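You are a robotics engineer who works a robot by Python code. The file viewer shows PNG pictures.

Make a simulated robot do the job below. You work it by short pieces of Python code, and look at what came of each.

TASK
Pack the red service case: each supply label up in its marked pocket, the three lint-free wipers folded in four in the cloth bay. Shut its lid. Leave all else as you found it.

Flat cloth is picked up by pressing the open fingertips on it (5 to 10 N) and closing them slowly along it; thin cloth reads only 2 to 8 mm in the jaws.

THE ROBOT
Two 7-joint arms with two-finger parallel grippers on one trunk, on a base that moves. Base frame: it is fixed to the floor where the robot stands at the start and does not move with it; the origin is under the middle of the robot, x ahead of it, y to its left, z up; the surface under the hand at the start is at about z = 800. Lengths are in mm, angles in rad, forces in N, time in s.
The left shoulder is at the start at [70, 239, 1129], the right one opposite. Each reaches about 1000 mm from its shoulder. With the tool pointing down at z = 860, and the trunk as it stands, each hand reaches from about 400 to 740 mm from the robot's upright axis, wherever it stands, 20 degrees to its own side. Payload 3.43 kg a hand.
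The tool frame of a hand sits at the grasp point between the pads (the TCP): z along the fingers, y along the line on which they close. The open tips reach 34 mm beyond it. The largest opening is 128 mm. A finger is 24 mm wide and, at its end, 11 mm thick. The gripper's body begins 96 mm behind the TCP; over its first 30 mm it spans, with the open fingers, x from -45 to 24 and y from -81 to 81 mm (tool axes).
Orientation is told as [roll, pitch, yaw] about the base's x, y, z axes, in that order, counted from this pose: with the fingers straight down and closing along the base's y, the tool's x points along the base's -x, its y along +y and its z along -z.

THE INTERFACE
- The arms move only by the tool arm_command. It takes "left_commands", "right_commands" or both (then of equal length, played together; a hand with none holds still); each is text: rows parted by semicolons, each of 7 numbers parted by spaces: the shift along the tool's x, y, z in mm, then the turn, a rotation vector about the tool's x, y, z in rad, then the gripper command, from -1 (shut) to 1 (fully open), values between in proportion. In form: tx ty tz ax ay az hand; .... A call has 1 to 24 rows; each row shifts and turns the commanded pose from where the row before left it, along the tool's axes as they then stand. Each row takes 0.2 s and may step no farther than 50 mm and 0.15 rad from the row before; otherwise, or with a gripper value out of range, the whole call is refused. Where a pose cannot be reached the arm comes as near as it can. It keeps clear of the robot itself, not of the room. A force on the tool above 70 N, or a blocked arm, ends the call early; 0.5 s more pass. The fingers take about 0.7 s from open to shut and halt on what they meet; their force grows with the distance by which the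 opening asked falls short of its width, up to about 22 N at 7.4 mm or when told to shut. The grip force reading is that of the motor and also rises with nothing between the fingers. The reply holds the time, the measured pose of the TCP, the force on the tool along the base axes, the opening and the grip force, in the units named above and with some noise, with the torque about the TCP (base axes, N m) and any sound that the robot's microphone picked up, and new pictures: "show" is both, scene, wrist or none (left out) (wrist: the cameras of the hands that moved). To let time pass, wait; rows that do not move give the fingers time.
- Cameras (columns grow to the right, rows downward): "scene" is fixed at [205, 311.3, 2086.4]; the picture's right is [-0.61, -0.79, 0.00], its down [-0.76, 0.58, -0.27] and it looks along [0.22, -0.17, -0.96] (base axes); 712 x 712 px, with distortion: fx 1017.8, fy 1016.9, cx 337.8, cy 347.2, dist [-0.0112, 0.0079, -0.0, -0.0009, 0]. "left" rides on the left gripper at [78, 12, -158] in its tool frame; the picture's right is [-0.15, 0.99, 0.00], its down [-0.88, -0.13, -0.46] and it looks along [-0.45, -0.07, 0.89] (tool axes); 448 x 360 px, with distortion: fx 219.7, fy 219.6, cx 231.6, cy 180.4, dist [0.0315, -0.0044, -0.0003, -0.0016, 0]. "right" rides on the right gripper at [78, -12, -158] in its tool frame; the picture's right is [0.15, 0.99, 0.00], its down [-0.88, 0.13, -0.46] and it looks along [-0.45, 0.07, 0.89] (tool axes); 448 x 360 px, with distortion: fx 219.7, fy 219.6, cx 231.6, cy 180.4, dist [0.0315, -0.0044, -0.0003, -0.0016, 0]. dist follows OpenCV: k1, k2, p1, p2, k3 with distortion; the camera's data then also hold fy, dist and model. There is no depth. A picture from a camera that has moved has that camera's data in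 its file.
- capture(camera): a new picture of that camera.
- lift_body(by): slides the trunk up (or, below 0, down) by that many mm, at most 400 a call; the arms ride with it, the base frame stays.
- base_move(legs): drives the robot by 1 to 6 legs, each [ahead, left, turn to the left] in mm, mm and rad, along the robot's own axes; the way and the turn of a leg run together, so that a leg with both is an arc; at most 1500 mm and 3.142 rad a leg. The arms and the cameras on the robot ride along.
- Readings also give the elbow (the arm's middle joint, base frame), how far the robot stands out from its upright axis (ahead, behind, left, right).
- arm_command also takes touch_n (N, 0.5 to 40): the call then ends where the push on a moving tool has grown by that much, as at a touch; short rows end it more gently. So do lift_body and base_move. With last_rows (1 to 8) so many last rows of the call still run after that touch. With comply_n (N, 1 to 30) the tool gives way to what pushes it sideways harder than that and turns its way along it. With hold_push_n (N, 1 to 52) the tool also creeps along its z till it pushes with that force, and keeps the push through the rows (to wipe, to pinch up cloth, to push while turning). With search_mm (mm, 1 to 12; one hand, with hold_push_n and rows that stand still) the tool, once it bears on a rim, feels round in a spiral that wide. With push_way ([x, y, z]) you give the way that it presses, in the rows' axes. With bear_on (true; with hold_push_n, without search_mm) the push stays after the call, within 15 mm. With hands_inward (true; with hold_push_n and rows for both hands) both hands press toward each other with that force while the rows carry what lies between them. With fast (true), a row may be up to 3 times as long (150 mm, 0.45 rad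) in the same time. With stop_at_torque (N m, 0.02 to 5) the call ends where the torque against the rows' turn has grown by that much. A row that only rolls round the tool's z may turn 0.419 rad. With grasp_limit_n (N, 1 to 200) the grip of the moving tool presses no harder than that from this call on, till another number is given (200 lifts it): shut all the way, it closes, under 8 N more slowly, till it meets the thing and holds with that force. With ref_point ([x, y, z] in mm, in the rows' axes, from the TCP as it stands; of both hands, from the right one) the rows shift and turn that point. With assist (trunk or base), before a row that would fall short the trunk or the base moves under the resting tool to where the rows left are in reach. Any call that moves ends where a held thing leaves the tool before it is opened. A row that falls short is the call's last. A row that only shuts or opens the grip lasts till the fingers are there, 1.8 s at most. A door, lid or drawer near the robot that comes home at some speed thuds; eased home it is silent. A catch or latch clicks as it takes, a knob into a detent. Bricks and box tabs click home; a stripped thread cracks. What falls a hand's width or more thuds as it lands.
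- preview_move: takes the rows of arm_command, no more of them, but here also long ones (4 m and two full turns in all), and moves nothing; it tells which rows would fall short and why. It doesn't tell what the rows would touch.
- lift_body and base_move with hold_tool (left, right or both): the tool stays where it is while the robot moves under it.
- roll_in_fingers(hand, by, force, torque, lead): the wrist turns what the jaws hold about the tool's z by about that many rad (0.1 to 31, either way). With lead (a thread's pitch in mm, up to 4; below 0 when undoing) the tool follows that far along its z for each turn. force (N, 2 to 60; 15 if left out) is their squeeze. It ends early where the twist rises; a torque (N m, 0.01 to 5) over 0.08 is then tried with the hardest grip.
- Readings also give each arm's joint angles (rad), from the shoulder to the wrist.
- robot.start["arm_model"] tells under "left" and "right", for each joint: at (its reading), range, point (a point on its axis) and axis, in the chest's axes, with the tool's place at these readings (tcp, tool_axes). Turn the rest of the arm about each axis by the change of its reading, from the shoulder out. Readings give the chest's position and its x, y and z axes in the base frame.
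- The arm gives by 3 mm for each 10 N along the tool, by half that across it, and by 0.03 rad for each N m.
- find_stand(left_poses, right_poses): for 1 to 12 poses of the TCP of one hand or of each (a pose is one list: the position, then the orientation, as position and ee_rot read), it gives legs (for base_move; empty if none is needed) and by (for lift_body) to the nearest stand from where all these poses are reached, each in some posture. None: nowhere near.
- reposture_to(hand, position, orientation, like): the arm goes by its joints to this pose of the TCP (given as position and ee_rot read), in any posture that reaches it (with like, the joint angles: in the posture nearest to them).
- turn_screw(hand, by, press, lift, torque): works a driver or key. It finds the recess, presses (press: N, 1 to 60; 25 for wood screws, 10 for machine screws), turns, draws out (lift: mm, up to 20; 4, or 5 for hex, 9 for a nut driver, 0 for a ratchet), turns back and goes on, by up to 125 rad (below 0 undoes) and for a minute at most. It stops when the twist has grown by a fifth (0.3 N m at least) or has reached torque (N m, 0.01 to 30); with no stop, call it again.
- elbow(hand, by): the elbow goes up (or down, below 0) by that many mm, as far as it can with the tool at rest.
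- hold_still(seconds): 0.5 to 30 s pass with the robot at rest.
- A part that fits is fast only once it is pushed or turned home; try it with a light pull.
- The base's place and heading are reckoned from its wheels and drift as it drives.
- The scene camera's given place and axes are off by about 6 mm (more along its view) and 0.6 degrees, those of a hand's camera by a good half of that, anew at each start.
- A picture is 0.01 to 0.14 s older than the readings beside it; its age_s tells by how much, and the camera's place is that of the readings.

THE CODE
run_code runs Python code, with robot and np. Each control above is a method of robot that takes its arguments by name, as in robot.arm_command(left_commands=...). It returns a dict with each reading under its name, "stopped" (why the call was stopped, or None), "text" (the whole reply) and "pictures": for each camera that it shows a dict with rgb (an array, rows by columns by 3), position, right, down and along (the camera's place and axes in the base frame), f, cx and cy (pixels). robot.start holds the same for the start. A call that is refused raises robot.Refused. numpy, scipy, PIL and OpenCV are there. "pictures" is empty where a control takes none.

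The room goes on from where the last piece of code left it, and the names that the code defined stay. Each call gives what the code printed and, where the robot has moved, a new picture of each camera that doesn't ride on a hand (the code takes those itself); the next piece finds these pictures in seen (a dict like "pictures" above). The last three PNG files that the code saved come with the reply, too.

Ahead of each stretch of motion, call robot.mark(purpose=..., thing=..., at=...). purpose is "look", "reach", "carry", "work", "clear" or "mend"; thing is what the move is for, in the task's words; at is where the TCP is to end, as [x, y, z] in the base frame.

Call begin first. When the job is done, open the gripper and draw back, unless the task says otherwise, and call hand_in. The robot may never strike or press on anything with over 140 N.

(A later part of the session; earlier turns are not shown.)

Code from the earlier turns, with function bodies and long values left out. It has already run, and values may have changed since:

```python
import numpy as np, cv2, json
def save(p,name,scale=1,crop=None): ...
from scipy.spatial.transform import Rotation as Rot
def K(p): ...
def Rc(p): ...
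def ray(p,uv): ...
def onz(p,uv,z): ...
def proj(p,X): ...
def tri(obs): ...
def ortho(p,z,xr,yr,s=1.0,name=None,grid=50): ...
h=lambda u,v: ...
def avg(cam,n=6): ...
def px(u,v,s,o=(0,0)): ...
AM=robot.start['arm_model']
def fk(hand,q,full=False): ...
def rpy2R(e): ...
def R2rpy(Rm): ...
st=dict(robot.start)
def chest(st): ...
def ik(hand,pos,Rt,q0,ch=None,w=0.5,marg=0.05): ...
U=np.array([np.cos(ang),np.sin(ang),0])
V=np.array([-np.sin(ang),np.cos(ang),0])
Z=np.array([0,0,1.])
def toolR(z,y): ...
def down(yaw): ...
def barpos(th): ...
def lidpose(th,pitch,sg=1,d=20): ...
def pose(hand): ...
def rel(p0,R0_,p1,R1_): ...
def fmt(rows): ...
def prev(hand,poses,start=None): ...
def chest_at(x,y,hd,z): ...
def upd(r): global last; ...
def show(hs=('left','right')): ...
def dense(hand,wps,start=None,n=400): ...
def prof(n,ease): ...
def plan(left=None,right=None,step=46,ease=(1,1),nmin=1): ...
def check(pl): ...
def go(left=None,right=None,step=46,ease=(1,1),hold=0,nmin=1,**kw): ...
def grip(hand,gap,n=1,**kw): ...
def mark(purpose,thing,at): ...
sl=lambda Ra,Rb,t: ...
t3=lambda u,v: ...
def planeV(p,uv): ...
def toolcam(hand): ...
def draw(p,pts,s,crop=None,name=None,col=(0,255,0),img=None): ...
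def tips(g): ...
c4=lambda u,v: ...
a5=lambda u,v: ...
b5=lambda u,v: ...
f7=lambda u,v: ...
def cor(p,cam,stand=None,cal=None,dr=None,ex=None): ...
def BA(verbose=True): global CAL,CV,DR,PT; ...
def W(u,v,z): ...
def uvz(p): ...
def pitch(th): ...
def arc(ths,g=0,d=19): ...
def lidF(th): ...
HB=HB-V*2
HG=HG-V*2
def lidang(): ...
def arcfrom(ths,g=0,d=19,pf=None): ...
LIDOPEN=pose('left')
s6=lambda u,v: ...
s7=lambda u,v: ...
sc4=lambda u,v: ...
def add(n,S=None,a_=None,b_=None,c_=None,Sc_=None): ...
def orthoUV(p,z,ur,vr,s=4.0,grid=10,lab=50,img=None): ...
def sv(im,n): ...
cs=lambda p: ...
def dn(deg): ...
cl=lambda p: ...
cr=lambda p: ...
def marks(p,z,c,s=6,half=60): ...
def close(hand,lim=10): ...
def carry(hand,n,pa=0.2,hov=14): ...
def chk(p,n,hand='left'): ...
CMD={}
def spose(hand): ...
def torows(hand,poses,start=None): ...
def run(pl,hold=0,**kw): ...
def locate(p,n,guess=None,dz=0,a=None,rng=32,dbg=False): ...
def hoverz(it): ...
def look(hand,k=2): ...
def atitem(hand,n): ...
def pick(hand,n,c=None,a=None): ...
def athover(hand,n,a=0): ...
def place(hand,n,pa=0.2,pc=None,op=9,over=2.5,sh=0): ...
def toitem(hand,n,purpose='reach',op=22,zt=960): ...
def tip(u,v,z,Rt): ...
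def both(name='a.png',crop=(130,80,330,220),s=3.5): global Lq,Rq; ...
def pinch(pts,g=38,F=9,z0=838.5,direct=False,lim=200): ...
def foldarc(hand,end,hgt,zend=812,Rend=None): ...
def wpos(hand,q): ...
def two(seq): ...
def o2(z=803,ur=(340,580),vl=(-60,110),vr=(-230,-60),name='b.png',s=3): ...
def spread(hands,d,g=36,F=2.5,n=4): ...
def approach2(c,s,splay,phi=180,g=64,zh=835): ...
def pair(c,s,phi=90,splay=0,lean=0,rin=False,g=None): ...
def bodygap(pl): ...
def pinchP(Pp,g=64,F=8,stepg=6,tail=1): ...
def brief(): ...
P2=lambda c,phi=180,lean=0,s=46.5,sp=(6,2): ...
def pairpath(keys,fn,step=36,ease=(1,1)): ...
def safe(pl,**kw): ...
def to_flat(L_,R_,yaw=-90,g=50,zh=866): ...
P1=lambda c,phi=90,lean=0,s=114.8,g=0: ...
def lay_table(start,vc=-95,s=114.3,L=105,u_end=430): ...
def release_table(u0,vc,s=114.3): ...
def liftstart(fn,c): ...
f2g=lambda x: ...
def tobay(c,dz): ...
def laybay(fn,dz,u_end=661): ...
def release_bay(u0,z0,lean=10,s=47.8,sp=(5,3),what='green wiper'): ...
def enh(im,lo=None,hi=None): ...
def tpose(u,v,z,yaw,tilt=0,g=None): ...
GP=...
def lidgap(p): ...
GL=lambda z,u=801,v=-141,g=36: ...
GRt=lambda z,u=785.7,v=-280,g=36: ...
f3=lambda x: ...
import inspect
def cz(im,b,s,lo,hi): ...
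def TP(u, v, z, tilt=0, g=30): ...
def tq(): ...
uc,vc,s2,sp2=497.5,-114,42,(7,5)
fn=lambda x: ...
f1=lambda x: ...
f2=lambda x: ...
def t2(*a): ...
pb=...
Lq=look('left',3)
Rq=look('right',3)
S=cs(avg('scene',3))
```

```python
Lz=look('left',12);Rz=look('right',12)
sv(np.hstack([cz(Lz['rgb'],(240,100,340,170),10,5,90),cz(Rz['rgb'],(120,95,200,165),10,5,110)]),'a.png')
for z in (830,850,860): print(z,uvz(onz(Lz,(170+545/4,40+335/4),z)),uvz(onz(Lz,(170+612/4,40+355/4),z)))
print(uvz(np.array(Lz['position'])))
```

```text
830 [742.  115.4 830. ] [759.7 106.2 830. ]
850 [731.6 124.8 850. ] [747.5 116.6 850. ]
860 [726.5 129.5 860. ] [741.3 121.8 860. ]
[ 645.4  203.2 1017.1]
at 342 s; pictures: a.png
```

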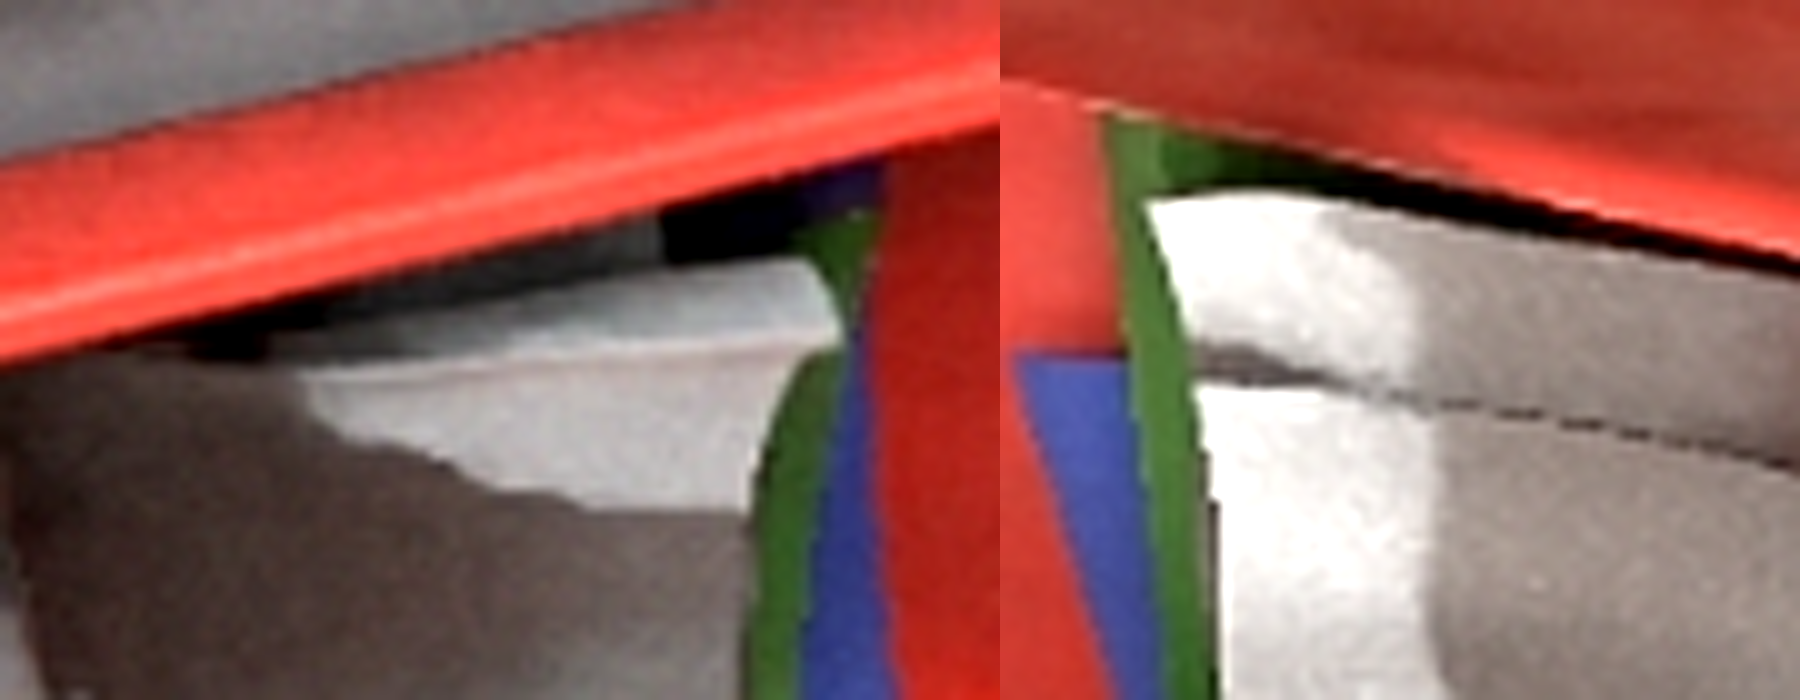

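```python
release_bay(661,840,s=s2-2,sp=(8,6),what='grey wiper');brief()
Lq=look('left',4);Rq=look('right',4);S=cs(avg('scene',3))
sv(np.hstack([enh(draw(Lq,[],4,(170,60,400,250)),0,170),enh(draw(Rq,[],4,(50,60,280,250)),0,170)]),'a.png')
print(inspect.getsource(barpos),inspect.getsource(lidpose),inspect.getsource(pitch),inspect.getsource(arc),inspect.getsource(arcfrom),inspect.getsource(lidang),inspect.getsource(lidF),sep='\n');print(HB,HG,uvz(HB),uvz(HG),LIDOPEN)
```

```text
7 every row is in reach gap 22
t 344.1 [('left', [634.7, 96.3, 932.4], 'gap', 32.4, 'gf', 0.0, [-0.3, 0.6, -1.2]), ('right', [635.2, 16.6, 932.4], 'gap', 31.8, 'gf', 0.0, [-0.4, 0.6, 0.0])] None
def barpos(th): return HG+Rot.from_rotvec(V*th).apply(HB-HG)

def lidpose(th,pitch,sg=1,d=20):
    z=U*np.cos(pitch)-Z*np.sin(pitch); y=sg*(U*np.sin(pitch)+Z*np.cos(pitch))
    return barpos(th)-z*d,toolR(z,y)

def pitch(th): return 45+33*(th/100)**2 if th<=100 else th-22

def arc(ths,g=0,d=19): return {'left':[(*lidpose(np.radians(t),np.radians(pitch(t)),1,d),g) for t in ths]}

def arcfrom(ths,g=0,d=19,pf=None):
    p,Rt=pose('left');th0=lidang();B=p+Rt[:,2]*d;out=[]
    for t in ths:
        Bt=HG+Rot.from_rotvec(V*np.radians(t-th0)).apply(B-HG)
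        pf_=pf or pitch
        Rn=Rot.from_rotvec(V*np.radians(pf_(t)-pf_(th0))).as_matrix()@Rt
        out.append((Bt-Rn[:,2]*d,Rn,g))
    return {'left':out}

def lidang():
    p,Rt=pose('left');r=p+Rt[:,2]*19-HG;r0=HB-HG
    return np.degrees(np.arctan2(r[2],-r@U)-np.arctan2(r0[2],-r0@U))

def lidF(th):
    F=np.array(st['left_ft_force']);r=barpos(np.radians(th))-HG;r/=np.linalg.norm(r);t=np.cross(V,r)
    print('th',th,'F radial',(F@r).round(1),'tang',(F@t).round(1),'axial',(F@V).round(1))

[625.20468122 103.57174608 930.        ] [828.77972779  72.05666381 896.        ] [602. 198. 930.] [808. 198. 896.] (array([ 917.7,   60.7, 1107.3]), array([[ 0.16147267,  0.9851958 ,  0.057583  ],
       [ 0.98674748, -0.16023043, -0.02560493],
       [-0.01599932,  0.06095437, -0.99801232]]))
at 344 s; pictures: scene, a.png
```

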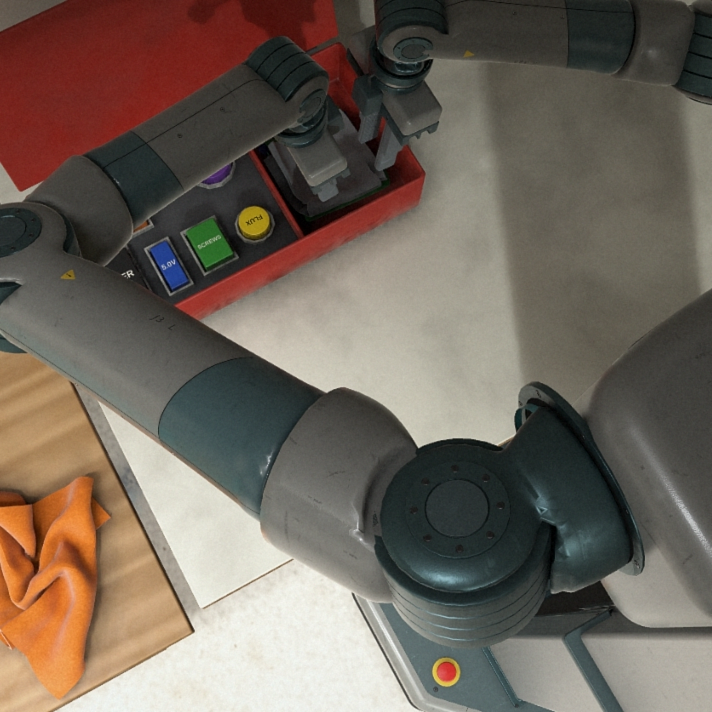

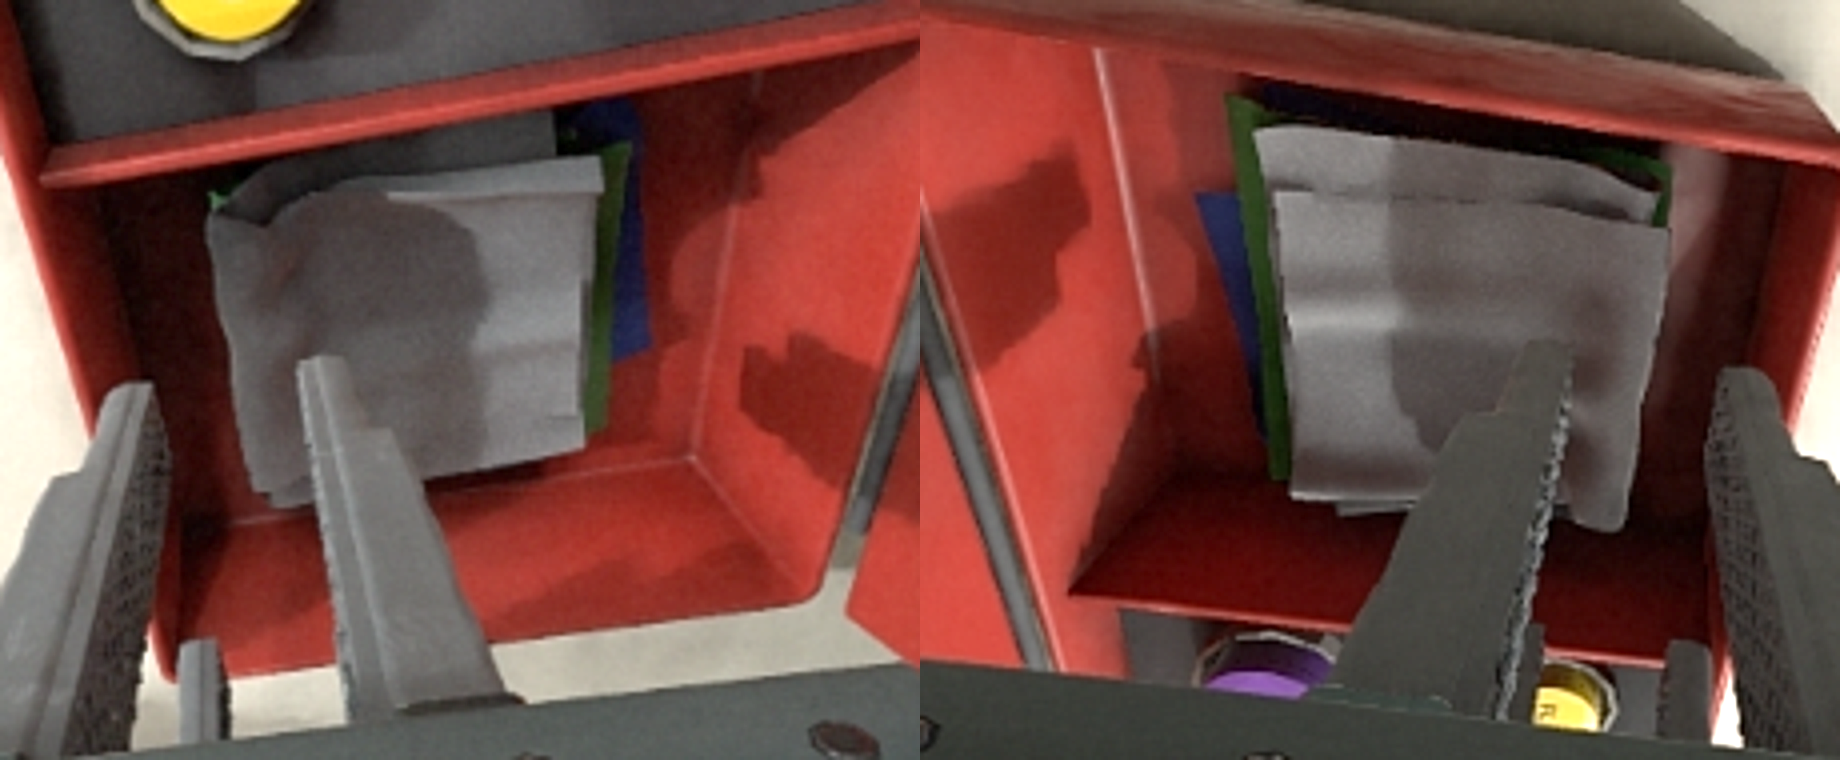

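```python
lp=lambda x,y:(170+x/4,60+y/4);rp=lambda x,y:(50+(x-920)/4,60+y/4)
for nm,l,r_ in(('farL',(603,192),(1292,498)),('nearL',(207,212),(1622,530)),('nearR',(255,492),(1670,230)),('farR',(584,450),(1254,130)),('botL',(553,112),(1337,515))):
    X,e=tri([(Lq,lp(*l)),(Rq,rp(*r_))]);print(nm,uvz(X),np.round(e,1))
p,Rt=pose('left')
for nm,q in(('tip in',(298,362)),('tip out',(340,357)),('step in',(352,430)),('step out',(390,430)),('mid',(440,560)),('base',(498,695))):
    o,d=ray(Lq,lp(*q));o=Rt.T@(o-p);d=Rt.T@d
    print(nm,[(o+d*(x-o[0])/d[0]).round(1) for x in (6,12)])
print(np.unique(GP[:,2])[-12:],GP.shape)
HB=W(611,198,930);HG=W(817,198,896)
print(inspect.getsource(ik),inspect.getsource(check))
sv(draw(Lq,[],6,(170,130,310,250)),'a.png')
```

```text
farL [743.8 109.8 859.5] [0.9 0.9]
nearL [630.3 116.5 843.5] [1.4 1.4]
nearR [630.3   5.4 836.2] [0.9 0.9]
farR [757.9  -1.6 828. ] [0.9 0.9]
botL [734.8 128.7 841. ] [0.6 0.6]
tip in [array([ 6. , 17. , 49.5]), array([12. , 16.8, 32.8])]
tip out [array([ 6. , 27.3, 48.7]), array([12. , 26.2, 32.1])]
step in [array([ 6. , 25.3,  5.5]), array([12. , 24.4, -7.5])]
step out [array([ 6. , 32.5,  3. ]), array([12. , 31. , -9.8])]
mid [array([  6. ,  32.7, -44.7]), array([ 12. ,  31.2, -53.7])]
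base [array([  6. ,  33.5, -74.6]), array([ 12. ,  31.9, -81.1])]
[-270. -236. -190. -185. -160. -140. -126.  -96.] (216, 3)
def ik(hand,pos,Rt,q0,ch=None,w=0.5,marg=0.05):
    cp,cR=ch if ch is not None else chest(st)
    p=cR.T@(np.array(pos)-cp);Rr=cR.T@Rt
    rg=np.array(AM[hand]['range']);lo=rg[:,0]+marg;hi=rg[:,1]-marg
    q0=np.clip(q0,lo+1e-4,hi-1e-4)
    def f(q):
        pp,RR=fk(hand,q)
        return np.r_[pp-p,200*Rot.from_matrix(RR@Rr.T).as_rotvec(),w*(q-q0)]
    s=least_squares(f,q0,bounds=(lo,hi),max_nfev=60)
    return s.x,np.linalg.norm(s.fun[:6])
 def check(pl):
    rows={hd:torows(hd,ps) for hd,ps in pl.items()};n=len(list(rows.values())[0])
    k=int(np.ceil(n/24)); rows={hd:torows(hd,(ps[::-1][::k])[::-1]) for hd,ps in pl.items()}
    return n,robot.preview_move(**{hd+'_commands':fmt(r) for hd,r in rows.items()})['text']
at 344 s; pictures: a.png
```

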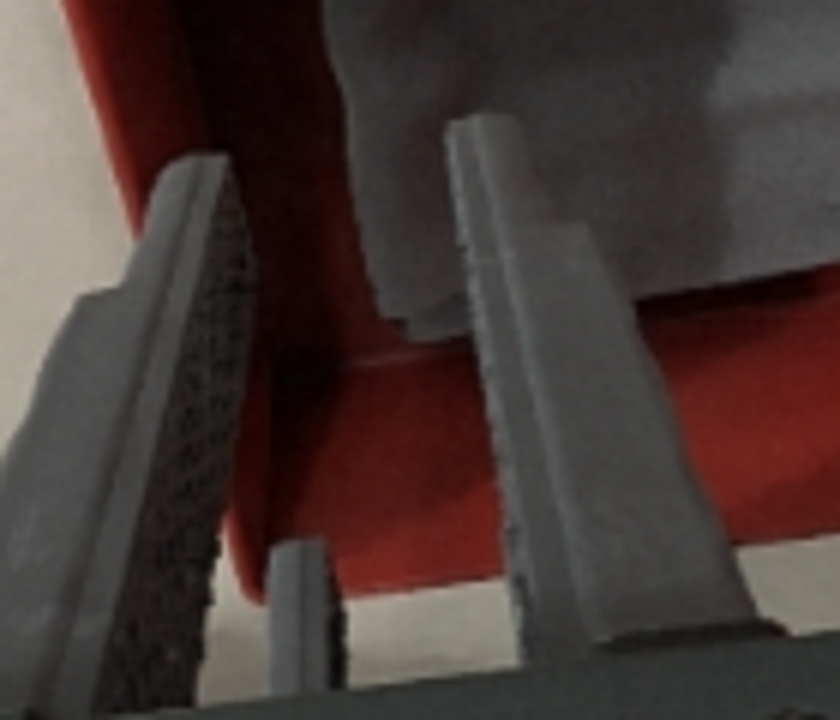

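```python
print(uvz(barpos(np.radians(106.5))), uvz(LIDOPEN[0]+LIDOPEN[1][:,2]*19)+[9,0,0])
BAR=W(907.8,198,1088.3)
def hp(pit,back=0,side=0,B=None,g=26,d=23):
    a=np.radians(pit);z=U*np.cos(a)-Z*np.sin(a);y=U*np.sin(a)+Z*np.cos(a)
    return ((BAR if B is None else B)-z*(d+back)+y*side,toolR(z,y),g)
RL=pose('left')[1];RR=pose('right')[1]
Rw=[(W(615,-30,1010),sl(RR,dn(-200),.15),50),(W(540,-170,1020),sl(RR,dn(-200),.7),90),(W(500,-260,1000),dn(-200),100)]
for pit in (84,86,88,90,92,94):
    H=hp(pit,55,5)
    Lw=[(W(670,120,1060),sl(RL,H[1],.3),30),(W(790,180,1180),sl(RL,H[1],.8),26),H,hp(pit,0,5)]
    pl=plan(Lw,Rw);print(pit,check(pl)[1][:330])
q=np.array(st['left_joint angles'])
for dzc in (0,-40,-80):
    cp,cR=chest(st)
    print(dzc,[(pit,[round(ik('left',*hp(pit,b)[:2],q,(cp+Z*dzc,cR),w=.05)[1],1) for b in(55,0)]) for pit in (86,90,94,98)])
```

```text
[ 908.1  198.  1083.9] [ 907.8  200.1 1088.3]
84 every row is in reach
86 every row is in reach
88 every row is in reach
90 every row is in reach
92 left hand would fall short: row 10, 12 (row 10: the arm is stretched; short by 8.0 mm and 0.0 rad; no clear posture reaches the last pose from here; it does with the base 100.0 mm ahead and 0.0 to the left; it does with the tool turned by [0.314, -0.419, -0.017] rad about the base axes; with assist the robot looks for a place fr
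94 left hand would fall short: row 10 (row 10: the arm is stretched; short by 19.0 mm and 0.0 rad; no clear posture reaches the last pose from here; it does with the base 100.0 mm ahead and 0.0 to the left; it does with the tool turned by [-0.087, -0.524, 0.0] rad about the base axes; with assist the robot looks for a place from wh
0 [(86, [np.float64(0.0), np.float64(0.0)]), (90, [np.float64(0.0), np.float64(0.0)]), (94, [np.float64(8.2), np.float64(8.9)]), (98, [np.float64(22.3), np.float64(20.6)])]
-40 [(86, [np.float64(0.0), np.float64(0.0)]), (90, [np.float64(0.0), np.float64(0.0)]), (94, [np.float64(7.4), np.float64(6.3)]), (98, [np.float64(21.5), np.float64(18.0)])]
-80 [(86, [np.float64(0.0), np.float64(0.0)]), (90, [np.float64(0.0), np.float64(0.0)]), (94, [np.float64(8.0), np.float64(5.0)]), (98, [np.float64(22.1), np.float64(16.7)])]
at 344 s; pictures: scene
```

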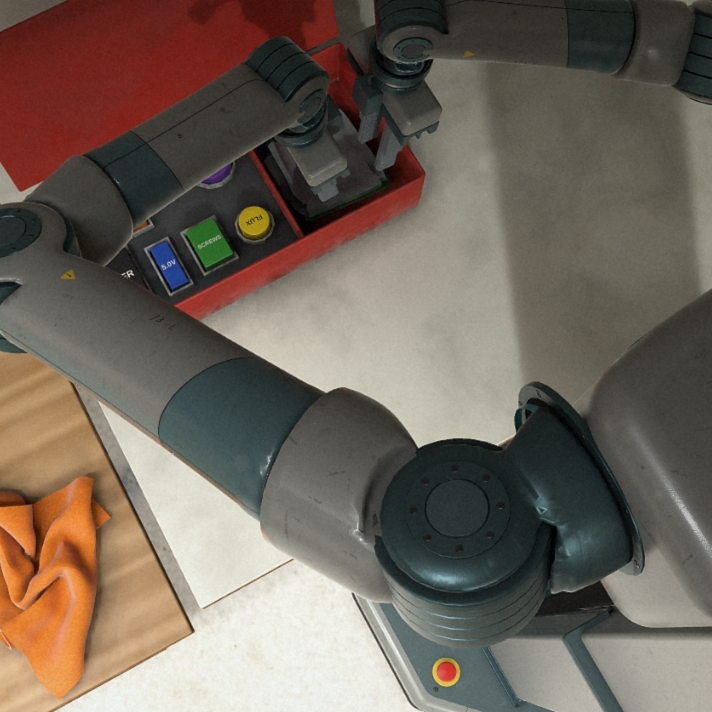

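```python
H=hp(88.5,55,3)
Lw=[(W(670,120,1060),sl(RL,H[1],.3),30),(W(785,180,1178),sl(RL,H[1],.8),26),(W(860,195,1182),sl(RL,H[1],.97),26),H]
pl=plan(Lw,Rw)
print([tuple(uvz(p[0]+p[1][:,2]*34).round().astype(int)) for p in pl['left']])
print([lidgap(p) for p in pl['left']],[lidgap(p) for p in pl['right']],bodygap(pl))
# joint path of the closing arc
q=np.array(st['left_joint angles'])
for p in pl['left'][::2]+[hp(88.5)]: q,e=ik('left',p[0],p[1],q,w=.3)
for t in (100,85,70,55,40,25,10,0):
    P=lidpose(np.radians(t),np.radians(pitch(t)),1,23);q,e=ik('left',P[0],P[1],q,w=.3);print(t,q.round(2),round(e,1))
print(np.array(AM['left']['range']).T)
mark('reach','lid',hp(88.5)[0])
safe(pl);brief()
Lq=look('left',4)
sv(draw(Lq,[],3,(0,0,448,360)),'a.png')
```

```text
[(np.int64(640), np.int64(100), np.int64(953)), (np.int64(654), np.int64(108), np.int64(993)), (np.int64(673), np.int64(118), np.int64(1030)), (np.int64(694), np.int64(132), np.int64(1065)), (np.int64(717), np.int64(147), np.int64(1097)), (np.int64(745), np.int64(163), np.int64(1126)), (np.int64(782), np.int64(178), np.int64(1143)), (np.int64(823), np.int64(188), np.int64(1147)), (np.int64(865), np.int64(196), np.int64(1148)), (np.int64(896), np.int64(198), np.int64(1139)), (np.int64(910), np.int64(198), np.int64(1132))]
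[146, 145, 139, 137, 143, 154, 162, 164, 164, 154, 148] [153, 172, 188, 205, 225, 246, 270, 295, 321, 341, 351] [33, 59, 86, 116, 154, 205, 266, 331, 391, 433, 453]
100 [ 1.46  0.41 -1.65  1.09  1.4  -1.26 -0.85] 0.0
85 [ 1.46  0.59 -1.66  1.54  1.16 -1.22 -0.52] 0.0
70 [ 1.41  0.7  -1.67  1.85  0.91 -1.25 -0.27] 0.0
55 [ 1.32  0.76 -1.69  2.07  0.66 -1.31 -0.09] 0.0
40 [ 1.21  0.78 -1.73  2.2   0.41 -1.38  0.04] 0.0
25 [ 1.09  0.79 -1.79  2.24  0.19 -1.42  0.13] 0.0
10 [ 0.98  0.77 -1.84  2.2   0.01 -1.41  0.19] 0.0
0 [ 0.92  0.75 -1.86  2.13 -0.07 -1.38  0.23] 0.0
[[-1.15192 -0.40143 -2.56563  0.03491 -2.86234 -2.00713 -3.00197]
 [ 2.96706  2.56563  2.56563  2.51327  2.86234  2.00713  3.00197]]
11 every row is in reach gap 33
t 347.6 [('left', [910.5, 196.9, 1131.6], 'gap', 25.6, 'gf', 0.1, [0.4, 0.1, -1.3]), ('right', [499.4, -260.8, 965.1], 'gap', 98.8, 'gf', 0.2, [0.3, 0.0, -0.1])] None
at 348 s; pictures: scene, a.png
```

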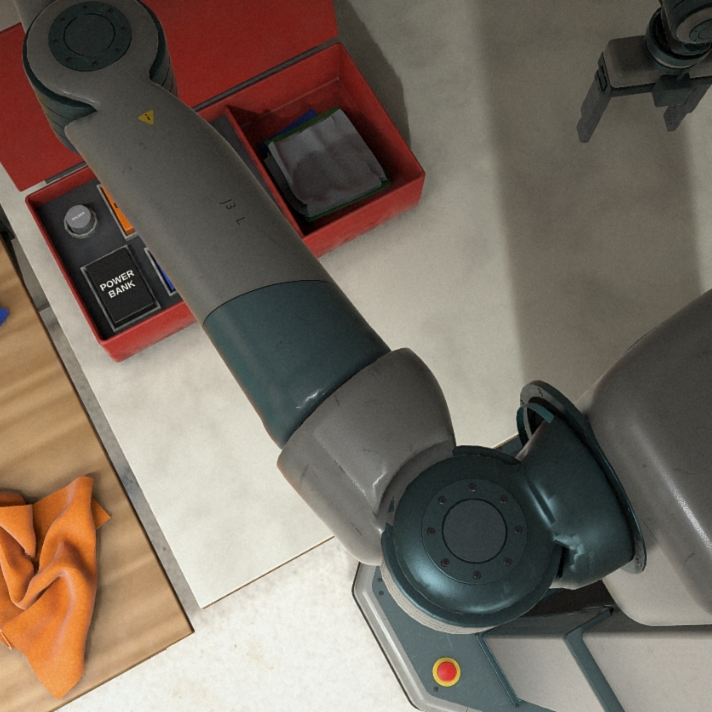

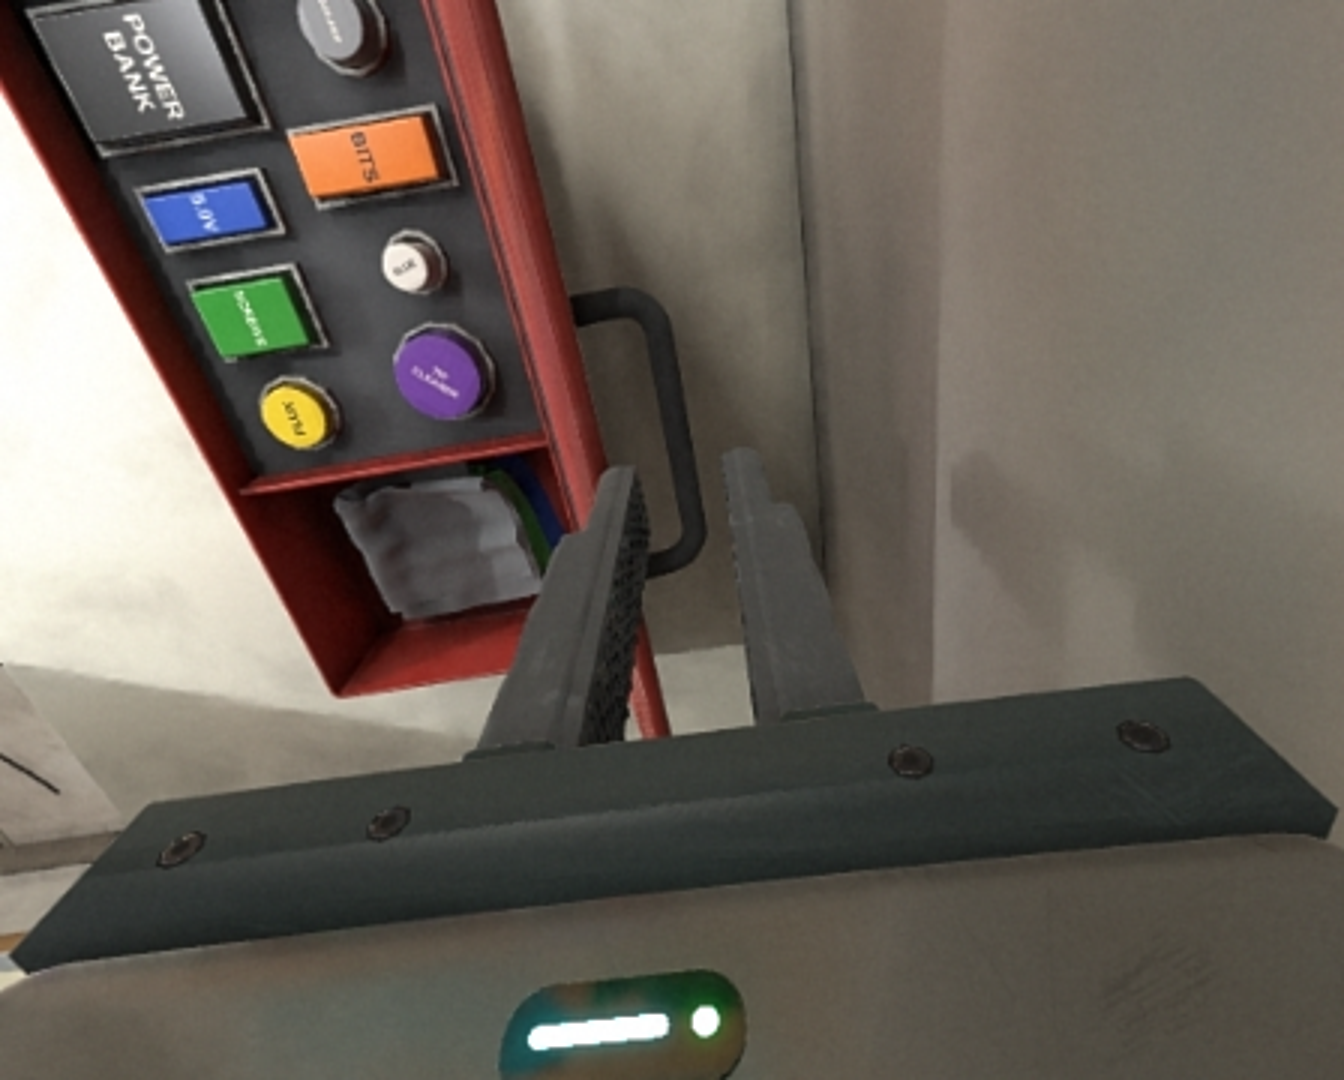

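```python
print('cam',uvz(np.array(Lq['position'])))
for nm,q,z in(('bar',(661,345),1088),('bar',(677,440),1088),('bar',(691,520),1088),('post L',(600,305),1094),('post R',(665,563),1091),('edge',(497,5),1112),('edge',(573,295),1112),('edge',(606,465),1112),('edge',(668,735),1112)):
    print(nm,uvz(onz(Lq,(q[0]/3,q[1]/3),z)))
print(lidang(), uvz(pose('left')[0]))
sv(enh(orthoUV(Lq,1088,(850,960),(120,290),7)),'a.png')
```

```text
cam [ 919.7  277.3 1321. ]
bar [ 909.1  234.7 1088. ]
bar [ 908.9  200.4 1088. ]
bar [ 908.9  167.3 1088. ]
post L [ 892.1  251.3 1094. ]
post R [ 895.9  151.7 1091. ]
edge [ 884.8  324.9 1112. ]
edge [ 887.   257.3 1112. ]
edge [ 885.1  203.5 1112. ]
edge [ 885.2   82.  1112. ]
101.00131582704554 [ 909.6  197.  1165.6]
at 348 s; pictures: a.png
```

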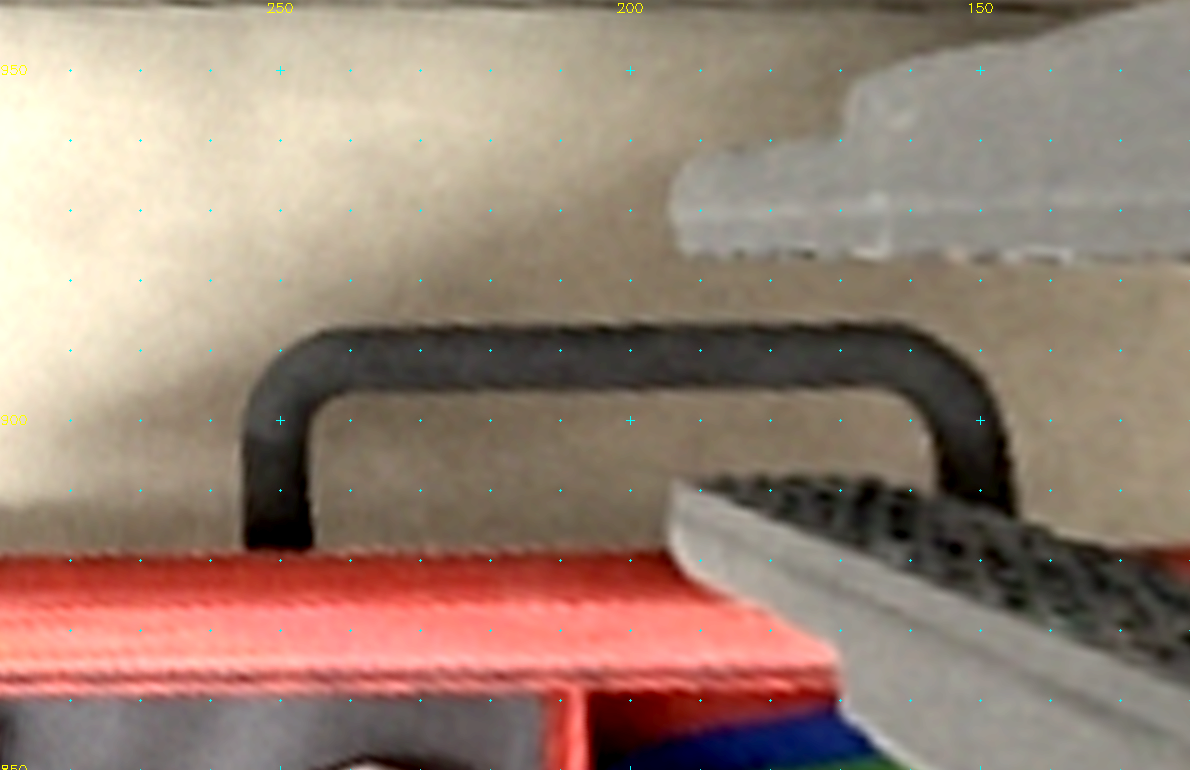

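```python
Lh=Lq
Rg=hp(88.5)[1]
go([(W(910,200,1150),Rg,22),(W(910.6,200.5,1109),Rg,22)],step=16,touch_n=5);brief()
Lq=look('left',4)
print('cam',uvz(np.array(Lq['position'])),'tcp',uvz(pose('left')[0]))
sv(np.vstack([enh(orthoUV(Lq,1088,(860,940),(130,280),7)),enh(orthoUV(Lh,1088,(860,940),(130,280),7))]),'a.png');sv(draw(Lq,[],5,(130,30,330,230)),'b.png')
```

```text
t 350.5 [('left', [912.1, 200.7, 1075.5], 'gap', 22.4, 'gf', 0.1, [0.2, 0.0, -0.6]), ('right', [499.5, -260.9, 965.0], 'gap', 98.8, 'gf', 0.1, [0.5, 0.1, 0.0])] None
cam [ 921.9  281.1 1265. ] tcp [ 911.3  200.8 1109.5]
at 350 s; pictures: scene, a.png, b.png
```

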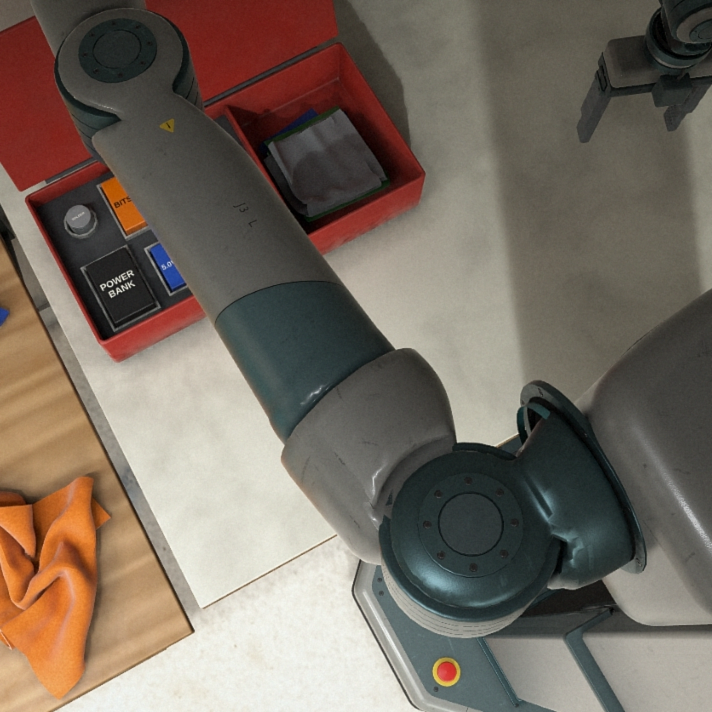

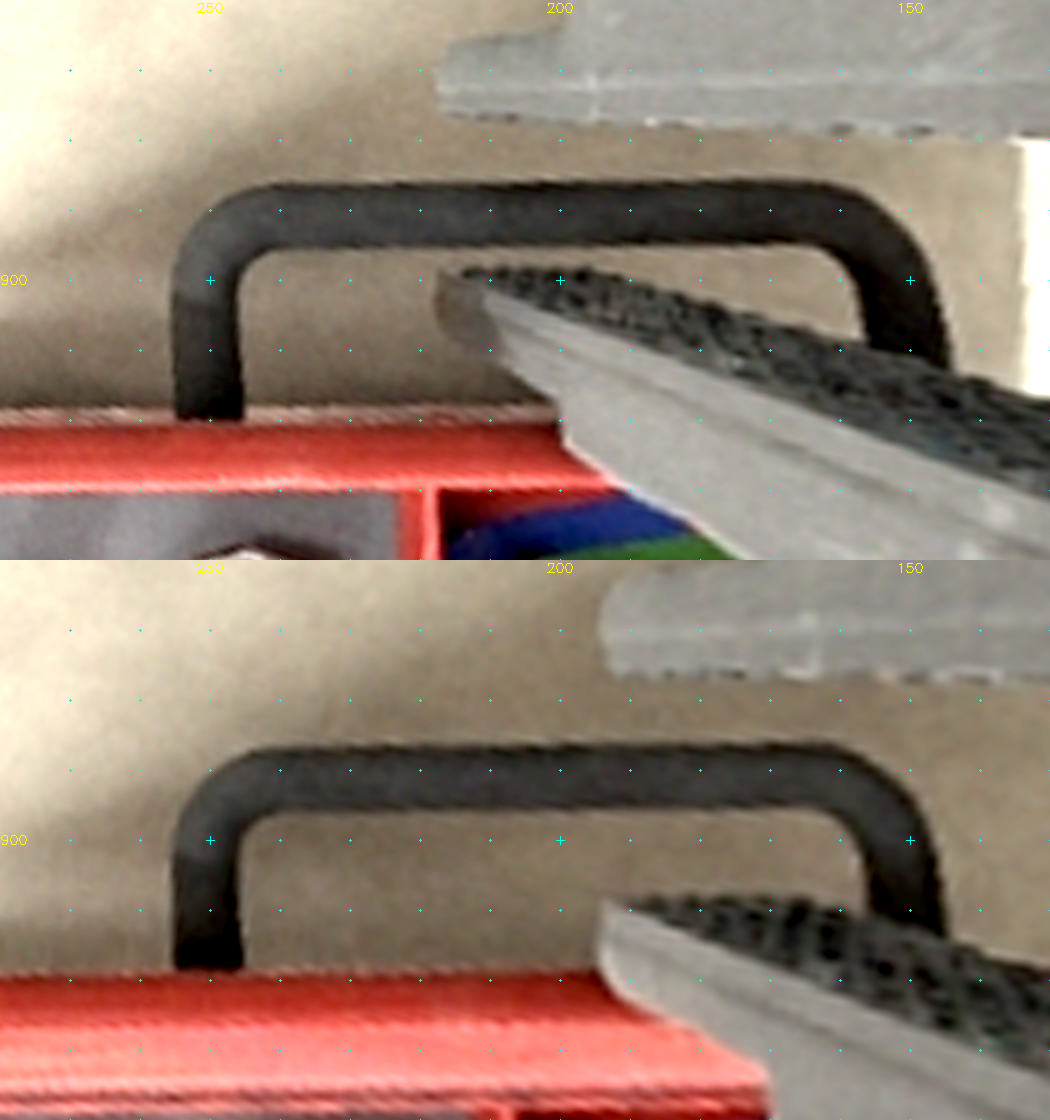

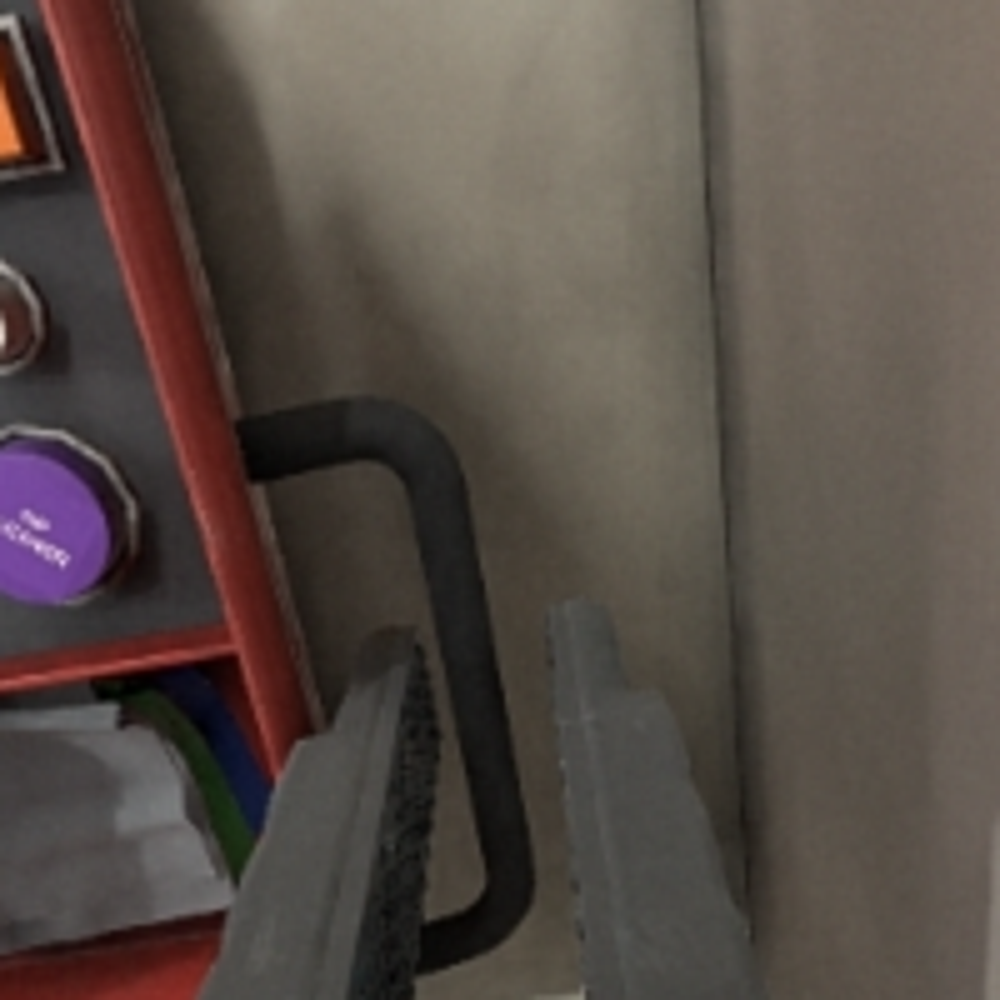

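```python
p0=uvz(CMD['left'][0]) if 'left' in CMD else uvz(pose('left')[0]);print(p0)
mark('work','lid',W(597,200,945))
run({'left':[(W(p0[0]-3,p0[1],p0[2]),Rg,22),(W(p0[0]-3.5,p0[1],p0[2]),Rg,0),(W(p0[0]-3.5,p0[1],p0[2]),Rg,0),(W(p0[0]-3.5,p0[1],p0[2]),Rg,0)]});brief()
g_=st['left_finger_gap'];assert 6<g_<13,g_
HG=W(820.7,200.5,897);HB=W(612.6,200.5,930)
dd=21.5;Bc=CMD['left'][0]+Rg[:,2]*dd;r=Bc-HG;r0=HB-HG
th0=np.degrees(np.arctan2(r[2],-r@U)-np.arctan2(r0[2],-r0@U));print('th0',th0,np.linalg.norm(r),np.linalg.norm(r0))
pf=lambda t:45+43.5*(max(t,0)/th0)**2
def LP(t,g=0):
    B=HG+Rot.from_rotvec(V*np.radians(t-th0)).apply(r)*(1+(np.linalg.norm(r0)/np.linalg.norm(r)-1)*(1-t/th0))
    R=Rot.from_rotvec(V*np.radians(pf(t)-88.5)).as_matrix()@Rg
    return (B-R[:,2]*dd,R,g)
print(uvz(LP(th0)[0]),uvz(LP(0)[0]),uvz(LP(0)[0]+LP(0)[1][:,2]*dd),[round(x@U,2) for x in (LP(0)[1][:,2],)])
ths=[th0-2,th0-6,th0-12,88,81,74,67,60,54,50]
pl={'left':[LP(t) for t in ths]};print(check({'left':[LP(t) for t in ths+[40,30,20,10,0]]}))
run(pl);brief();lidF(50)
Lq=look('left',2);sv(draw(Lq,[],3,(0,0,448,300)),'a.png')
```

```text
[ 910.6  200.5 1109. ]
t 351.5 [('left', [907.9, 200.4, 1076.0], 'gap', 9.6, 'gf', 21.9, [2.8, 0.7, 2.4]), ('right', [499.4, -260.7, 964.9], 'gap', 98.8, 'gf', 0.0, [0.4, 0.2, 0.1])] None
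th0 105.524953272884 209.41725436046622 210.70028476487636
[ 907.1  200.5 1109. ] [597.4 200.5 945.2] [612.6 200.5 930. ] [np.float64(0.71)]
(15, 'every row is in reach')
t 354.1 [('left', [716.7, 198.3, 1065.9], 'gap', 9.6, 'gf', 22.4, [0.0, -2.4, -2.0]), ('right', [499.1, -260.7, 964.7], 'gap', 98.8, 'gf', 0.1, [0.1, -0.4, -0.1])] None
th 50 F radial -1.9 tang -0.7 axial -2.4
at 354 s; pictures: scene, a.png
```

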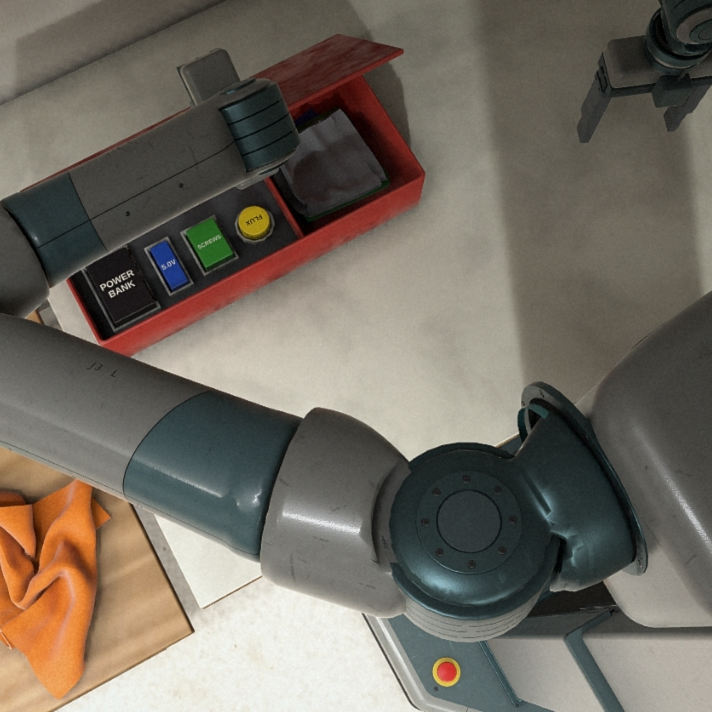

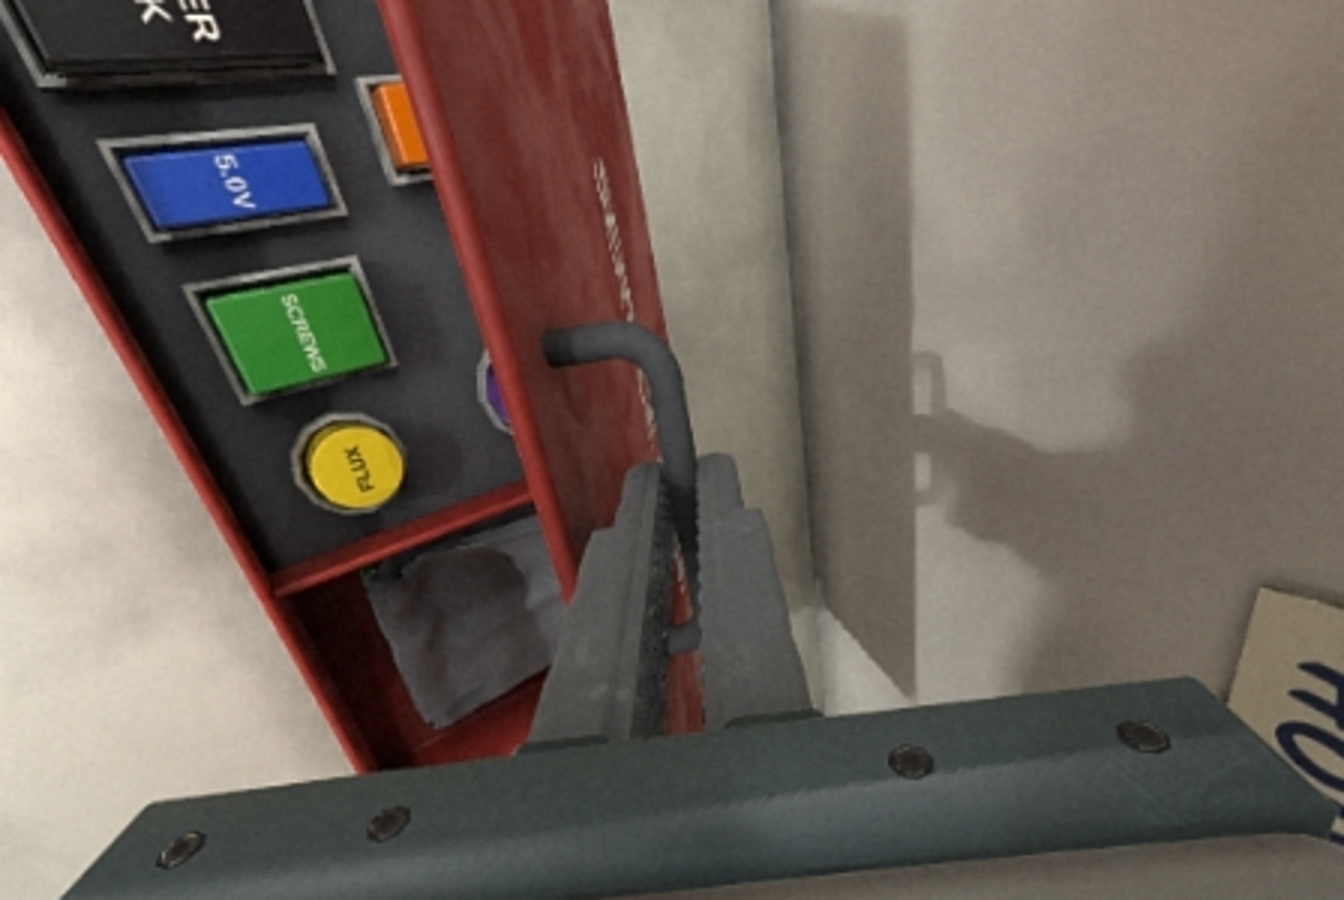

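```python
run({'left':[LP(t) for t in (46,40,33,26,19.5,14,9.5,6.3,4.2,3)]});brief();lidF(3)
r_=run({'left':[LP(t) for t in (2.3,1.6,1.0,0.5,0,-0.4,-0.8)]},touch_n=6);brief();lidF(0)
p,Rt=pose('left');print('bar',uvz(p+Rt[:,2]*dd));print([l for l in last['text'].split('\n') if 'sound' in l.lower() or 'heard' in l.lower()], [k for k in last if 'sound' in k])
Lq=look('left',3);sv(draw(Lq,[],3,(0,0,448,300)),'a.png')
```

```text
t 356.5 [('left', [621.2, 197.7, 931.4], 'gap', 9.6, 'gf', 22.2, [1.6, -3.5, -1.4]), ('right', [499.2, -261.0, 964.6], 'gap', 98.8, 'gf', 0.1, [0.5, -0.2, 0.3])] None
th 3 F radial -2.4 tang -0.9 axial -3.2
STOP stopped in row 4 (left hand): the force on the tool changed by as much as was asked; the commanded pose now li
t 357.8 [('left', [620.5, 197.7, 927.9], 'gap', 9.6, 'gf', 21.9, [2.1, -3.1, -3.1]), ('right', [499.3, -260.8, 964.7], 'gap', 98.8, 'gf', 0.0, [0.2, -0.1, 0.2])] stopped in row 4 (left hand): the force on the tool changed by as much as was asked; the commanded pose now lies on the row's line, as far along as the tool got
th 0 F radial -3.0 tang -2.7 axial -2.7
bar [611.6 197.8 936.7]
[] []
at 358 s; pictures: scene, a.png
```

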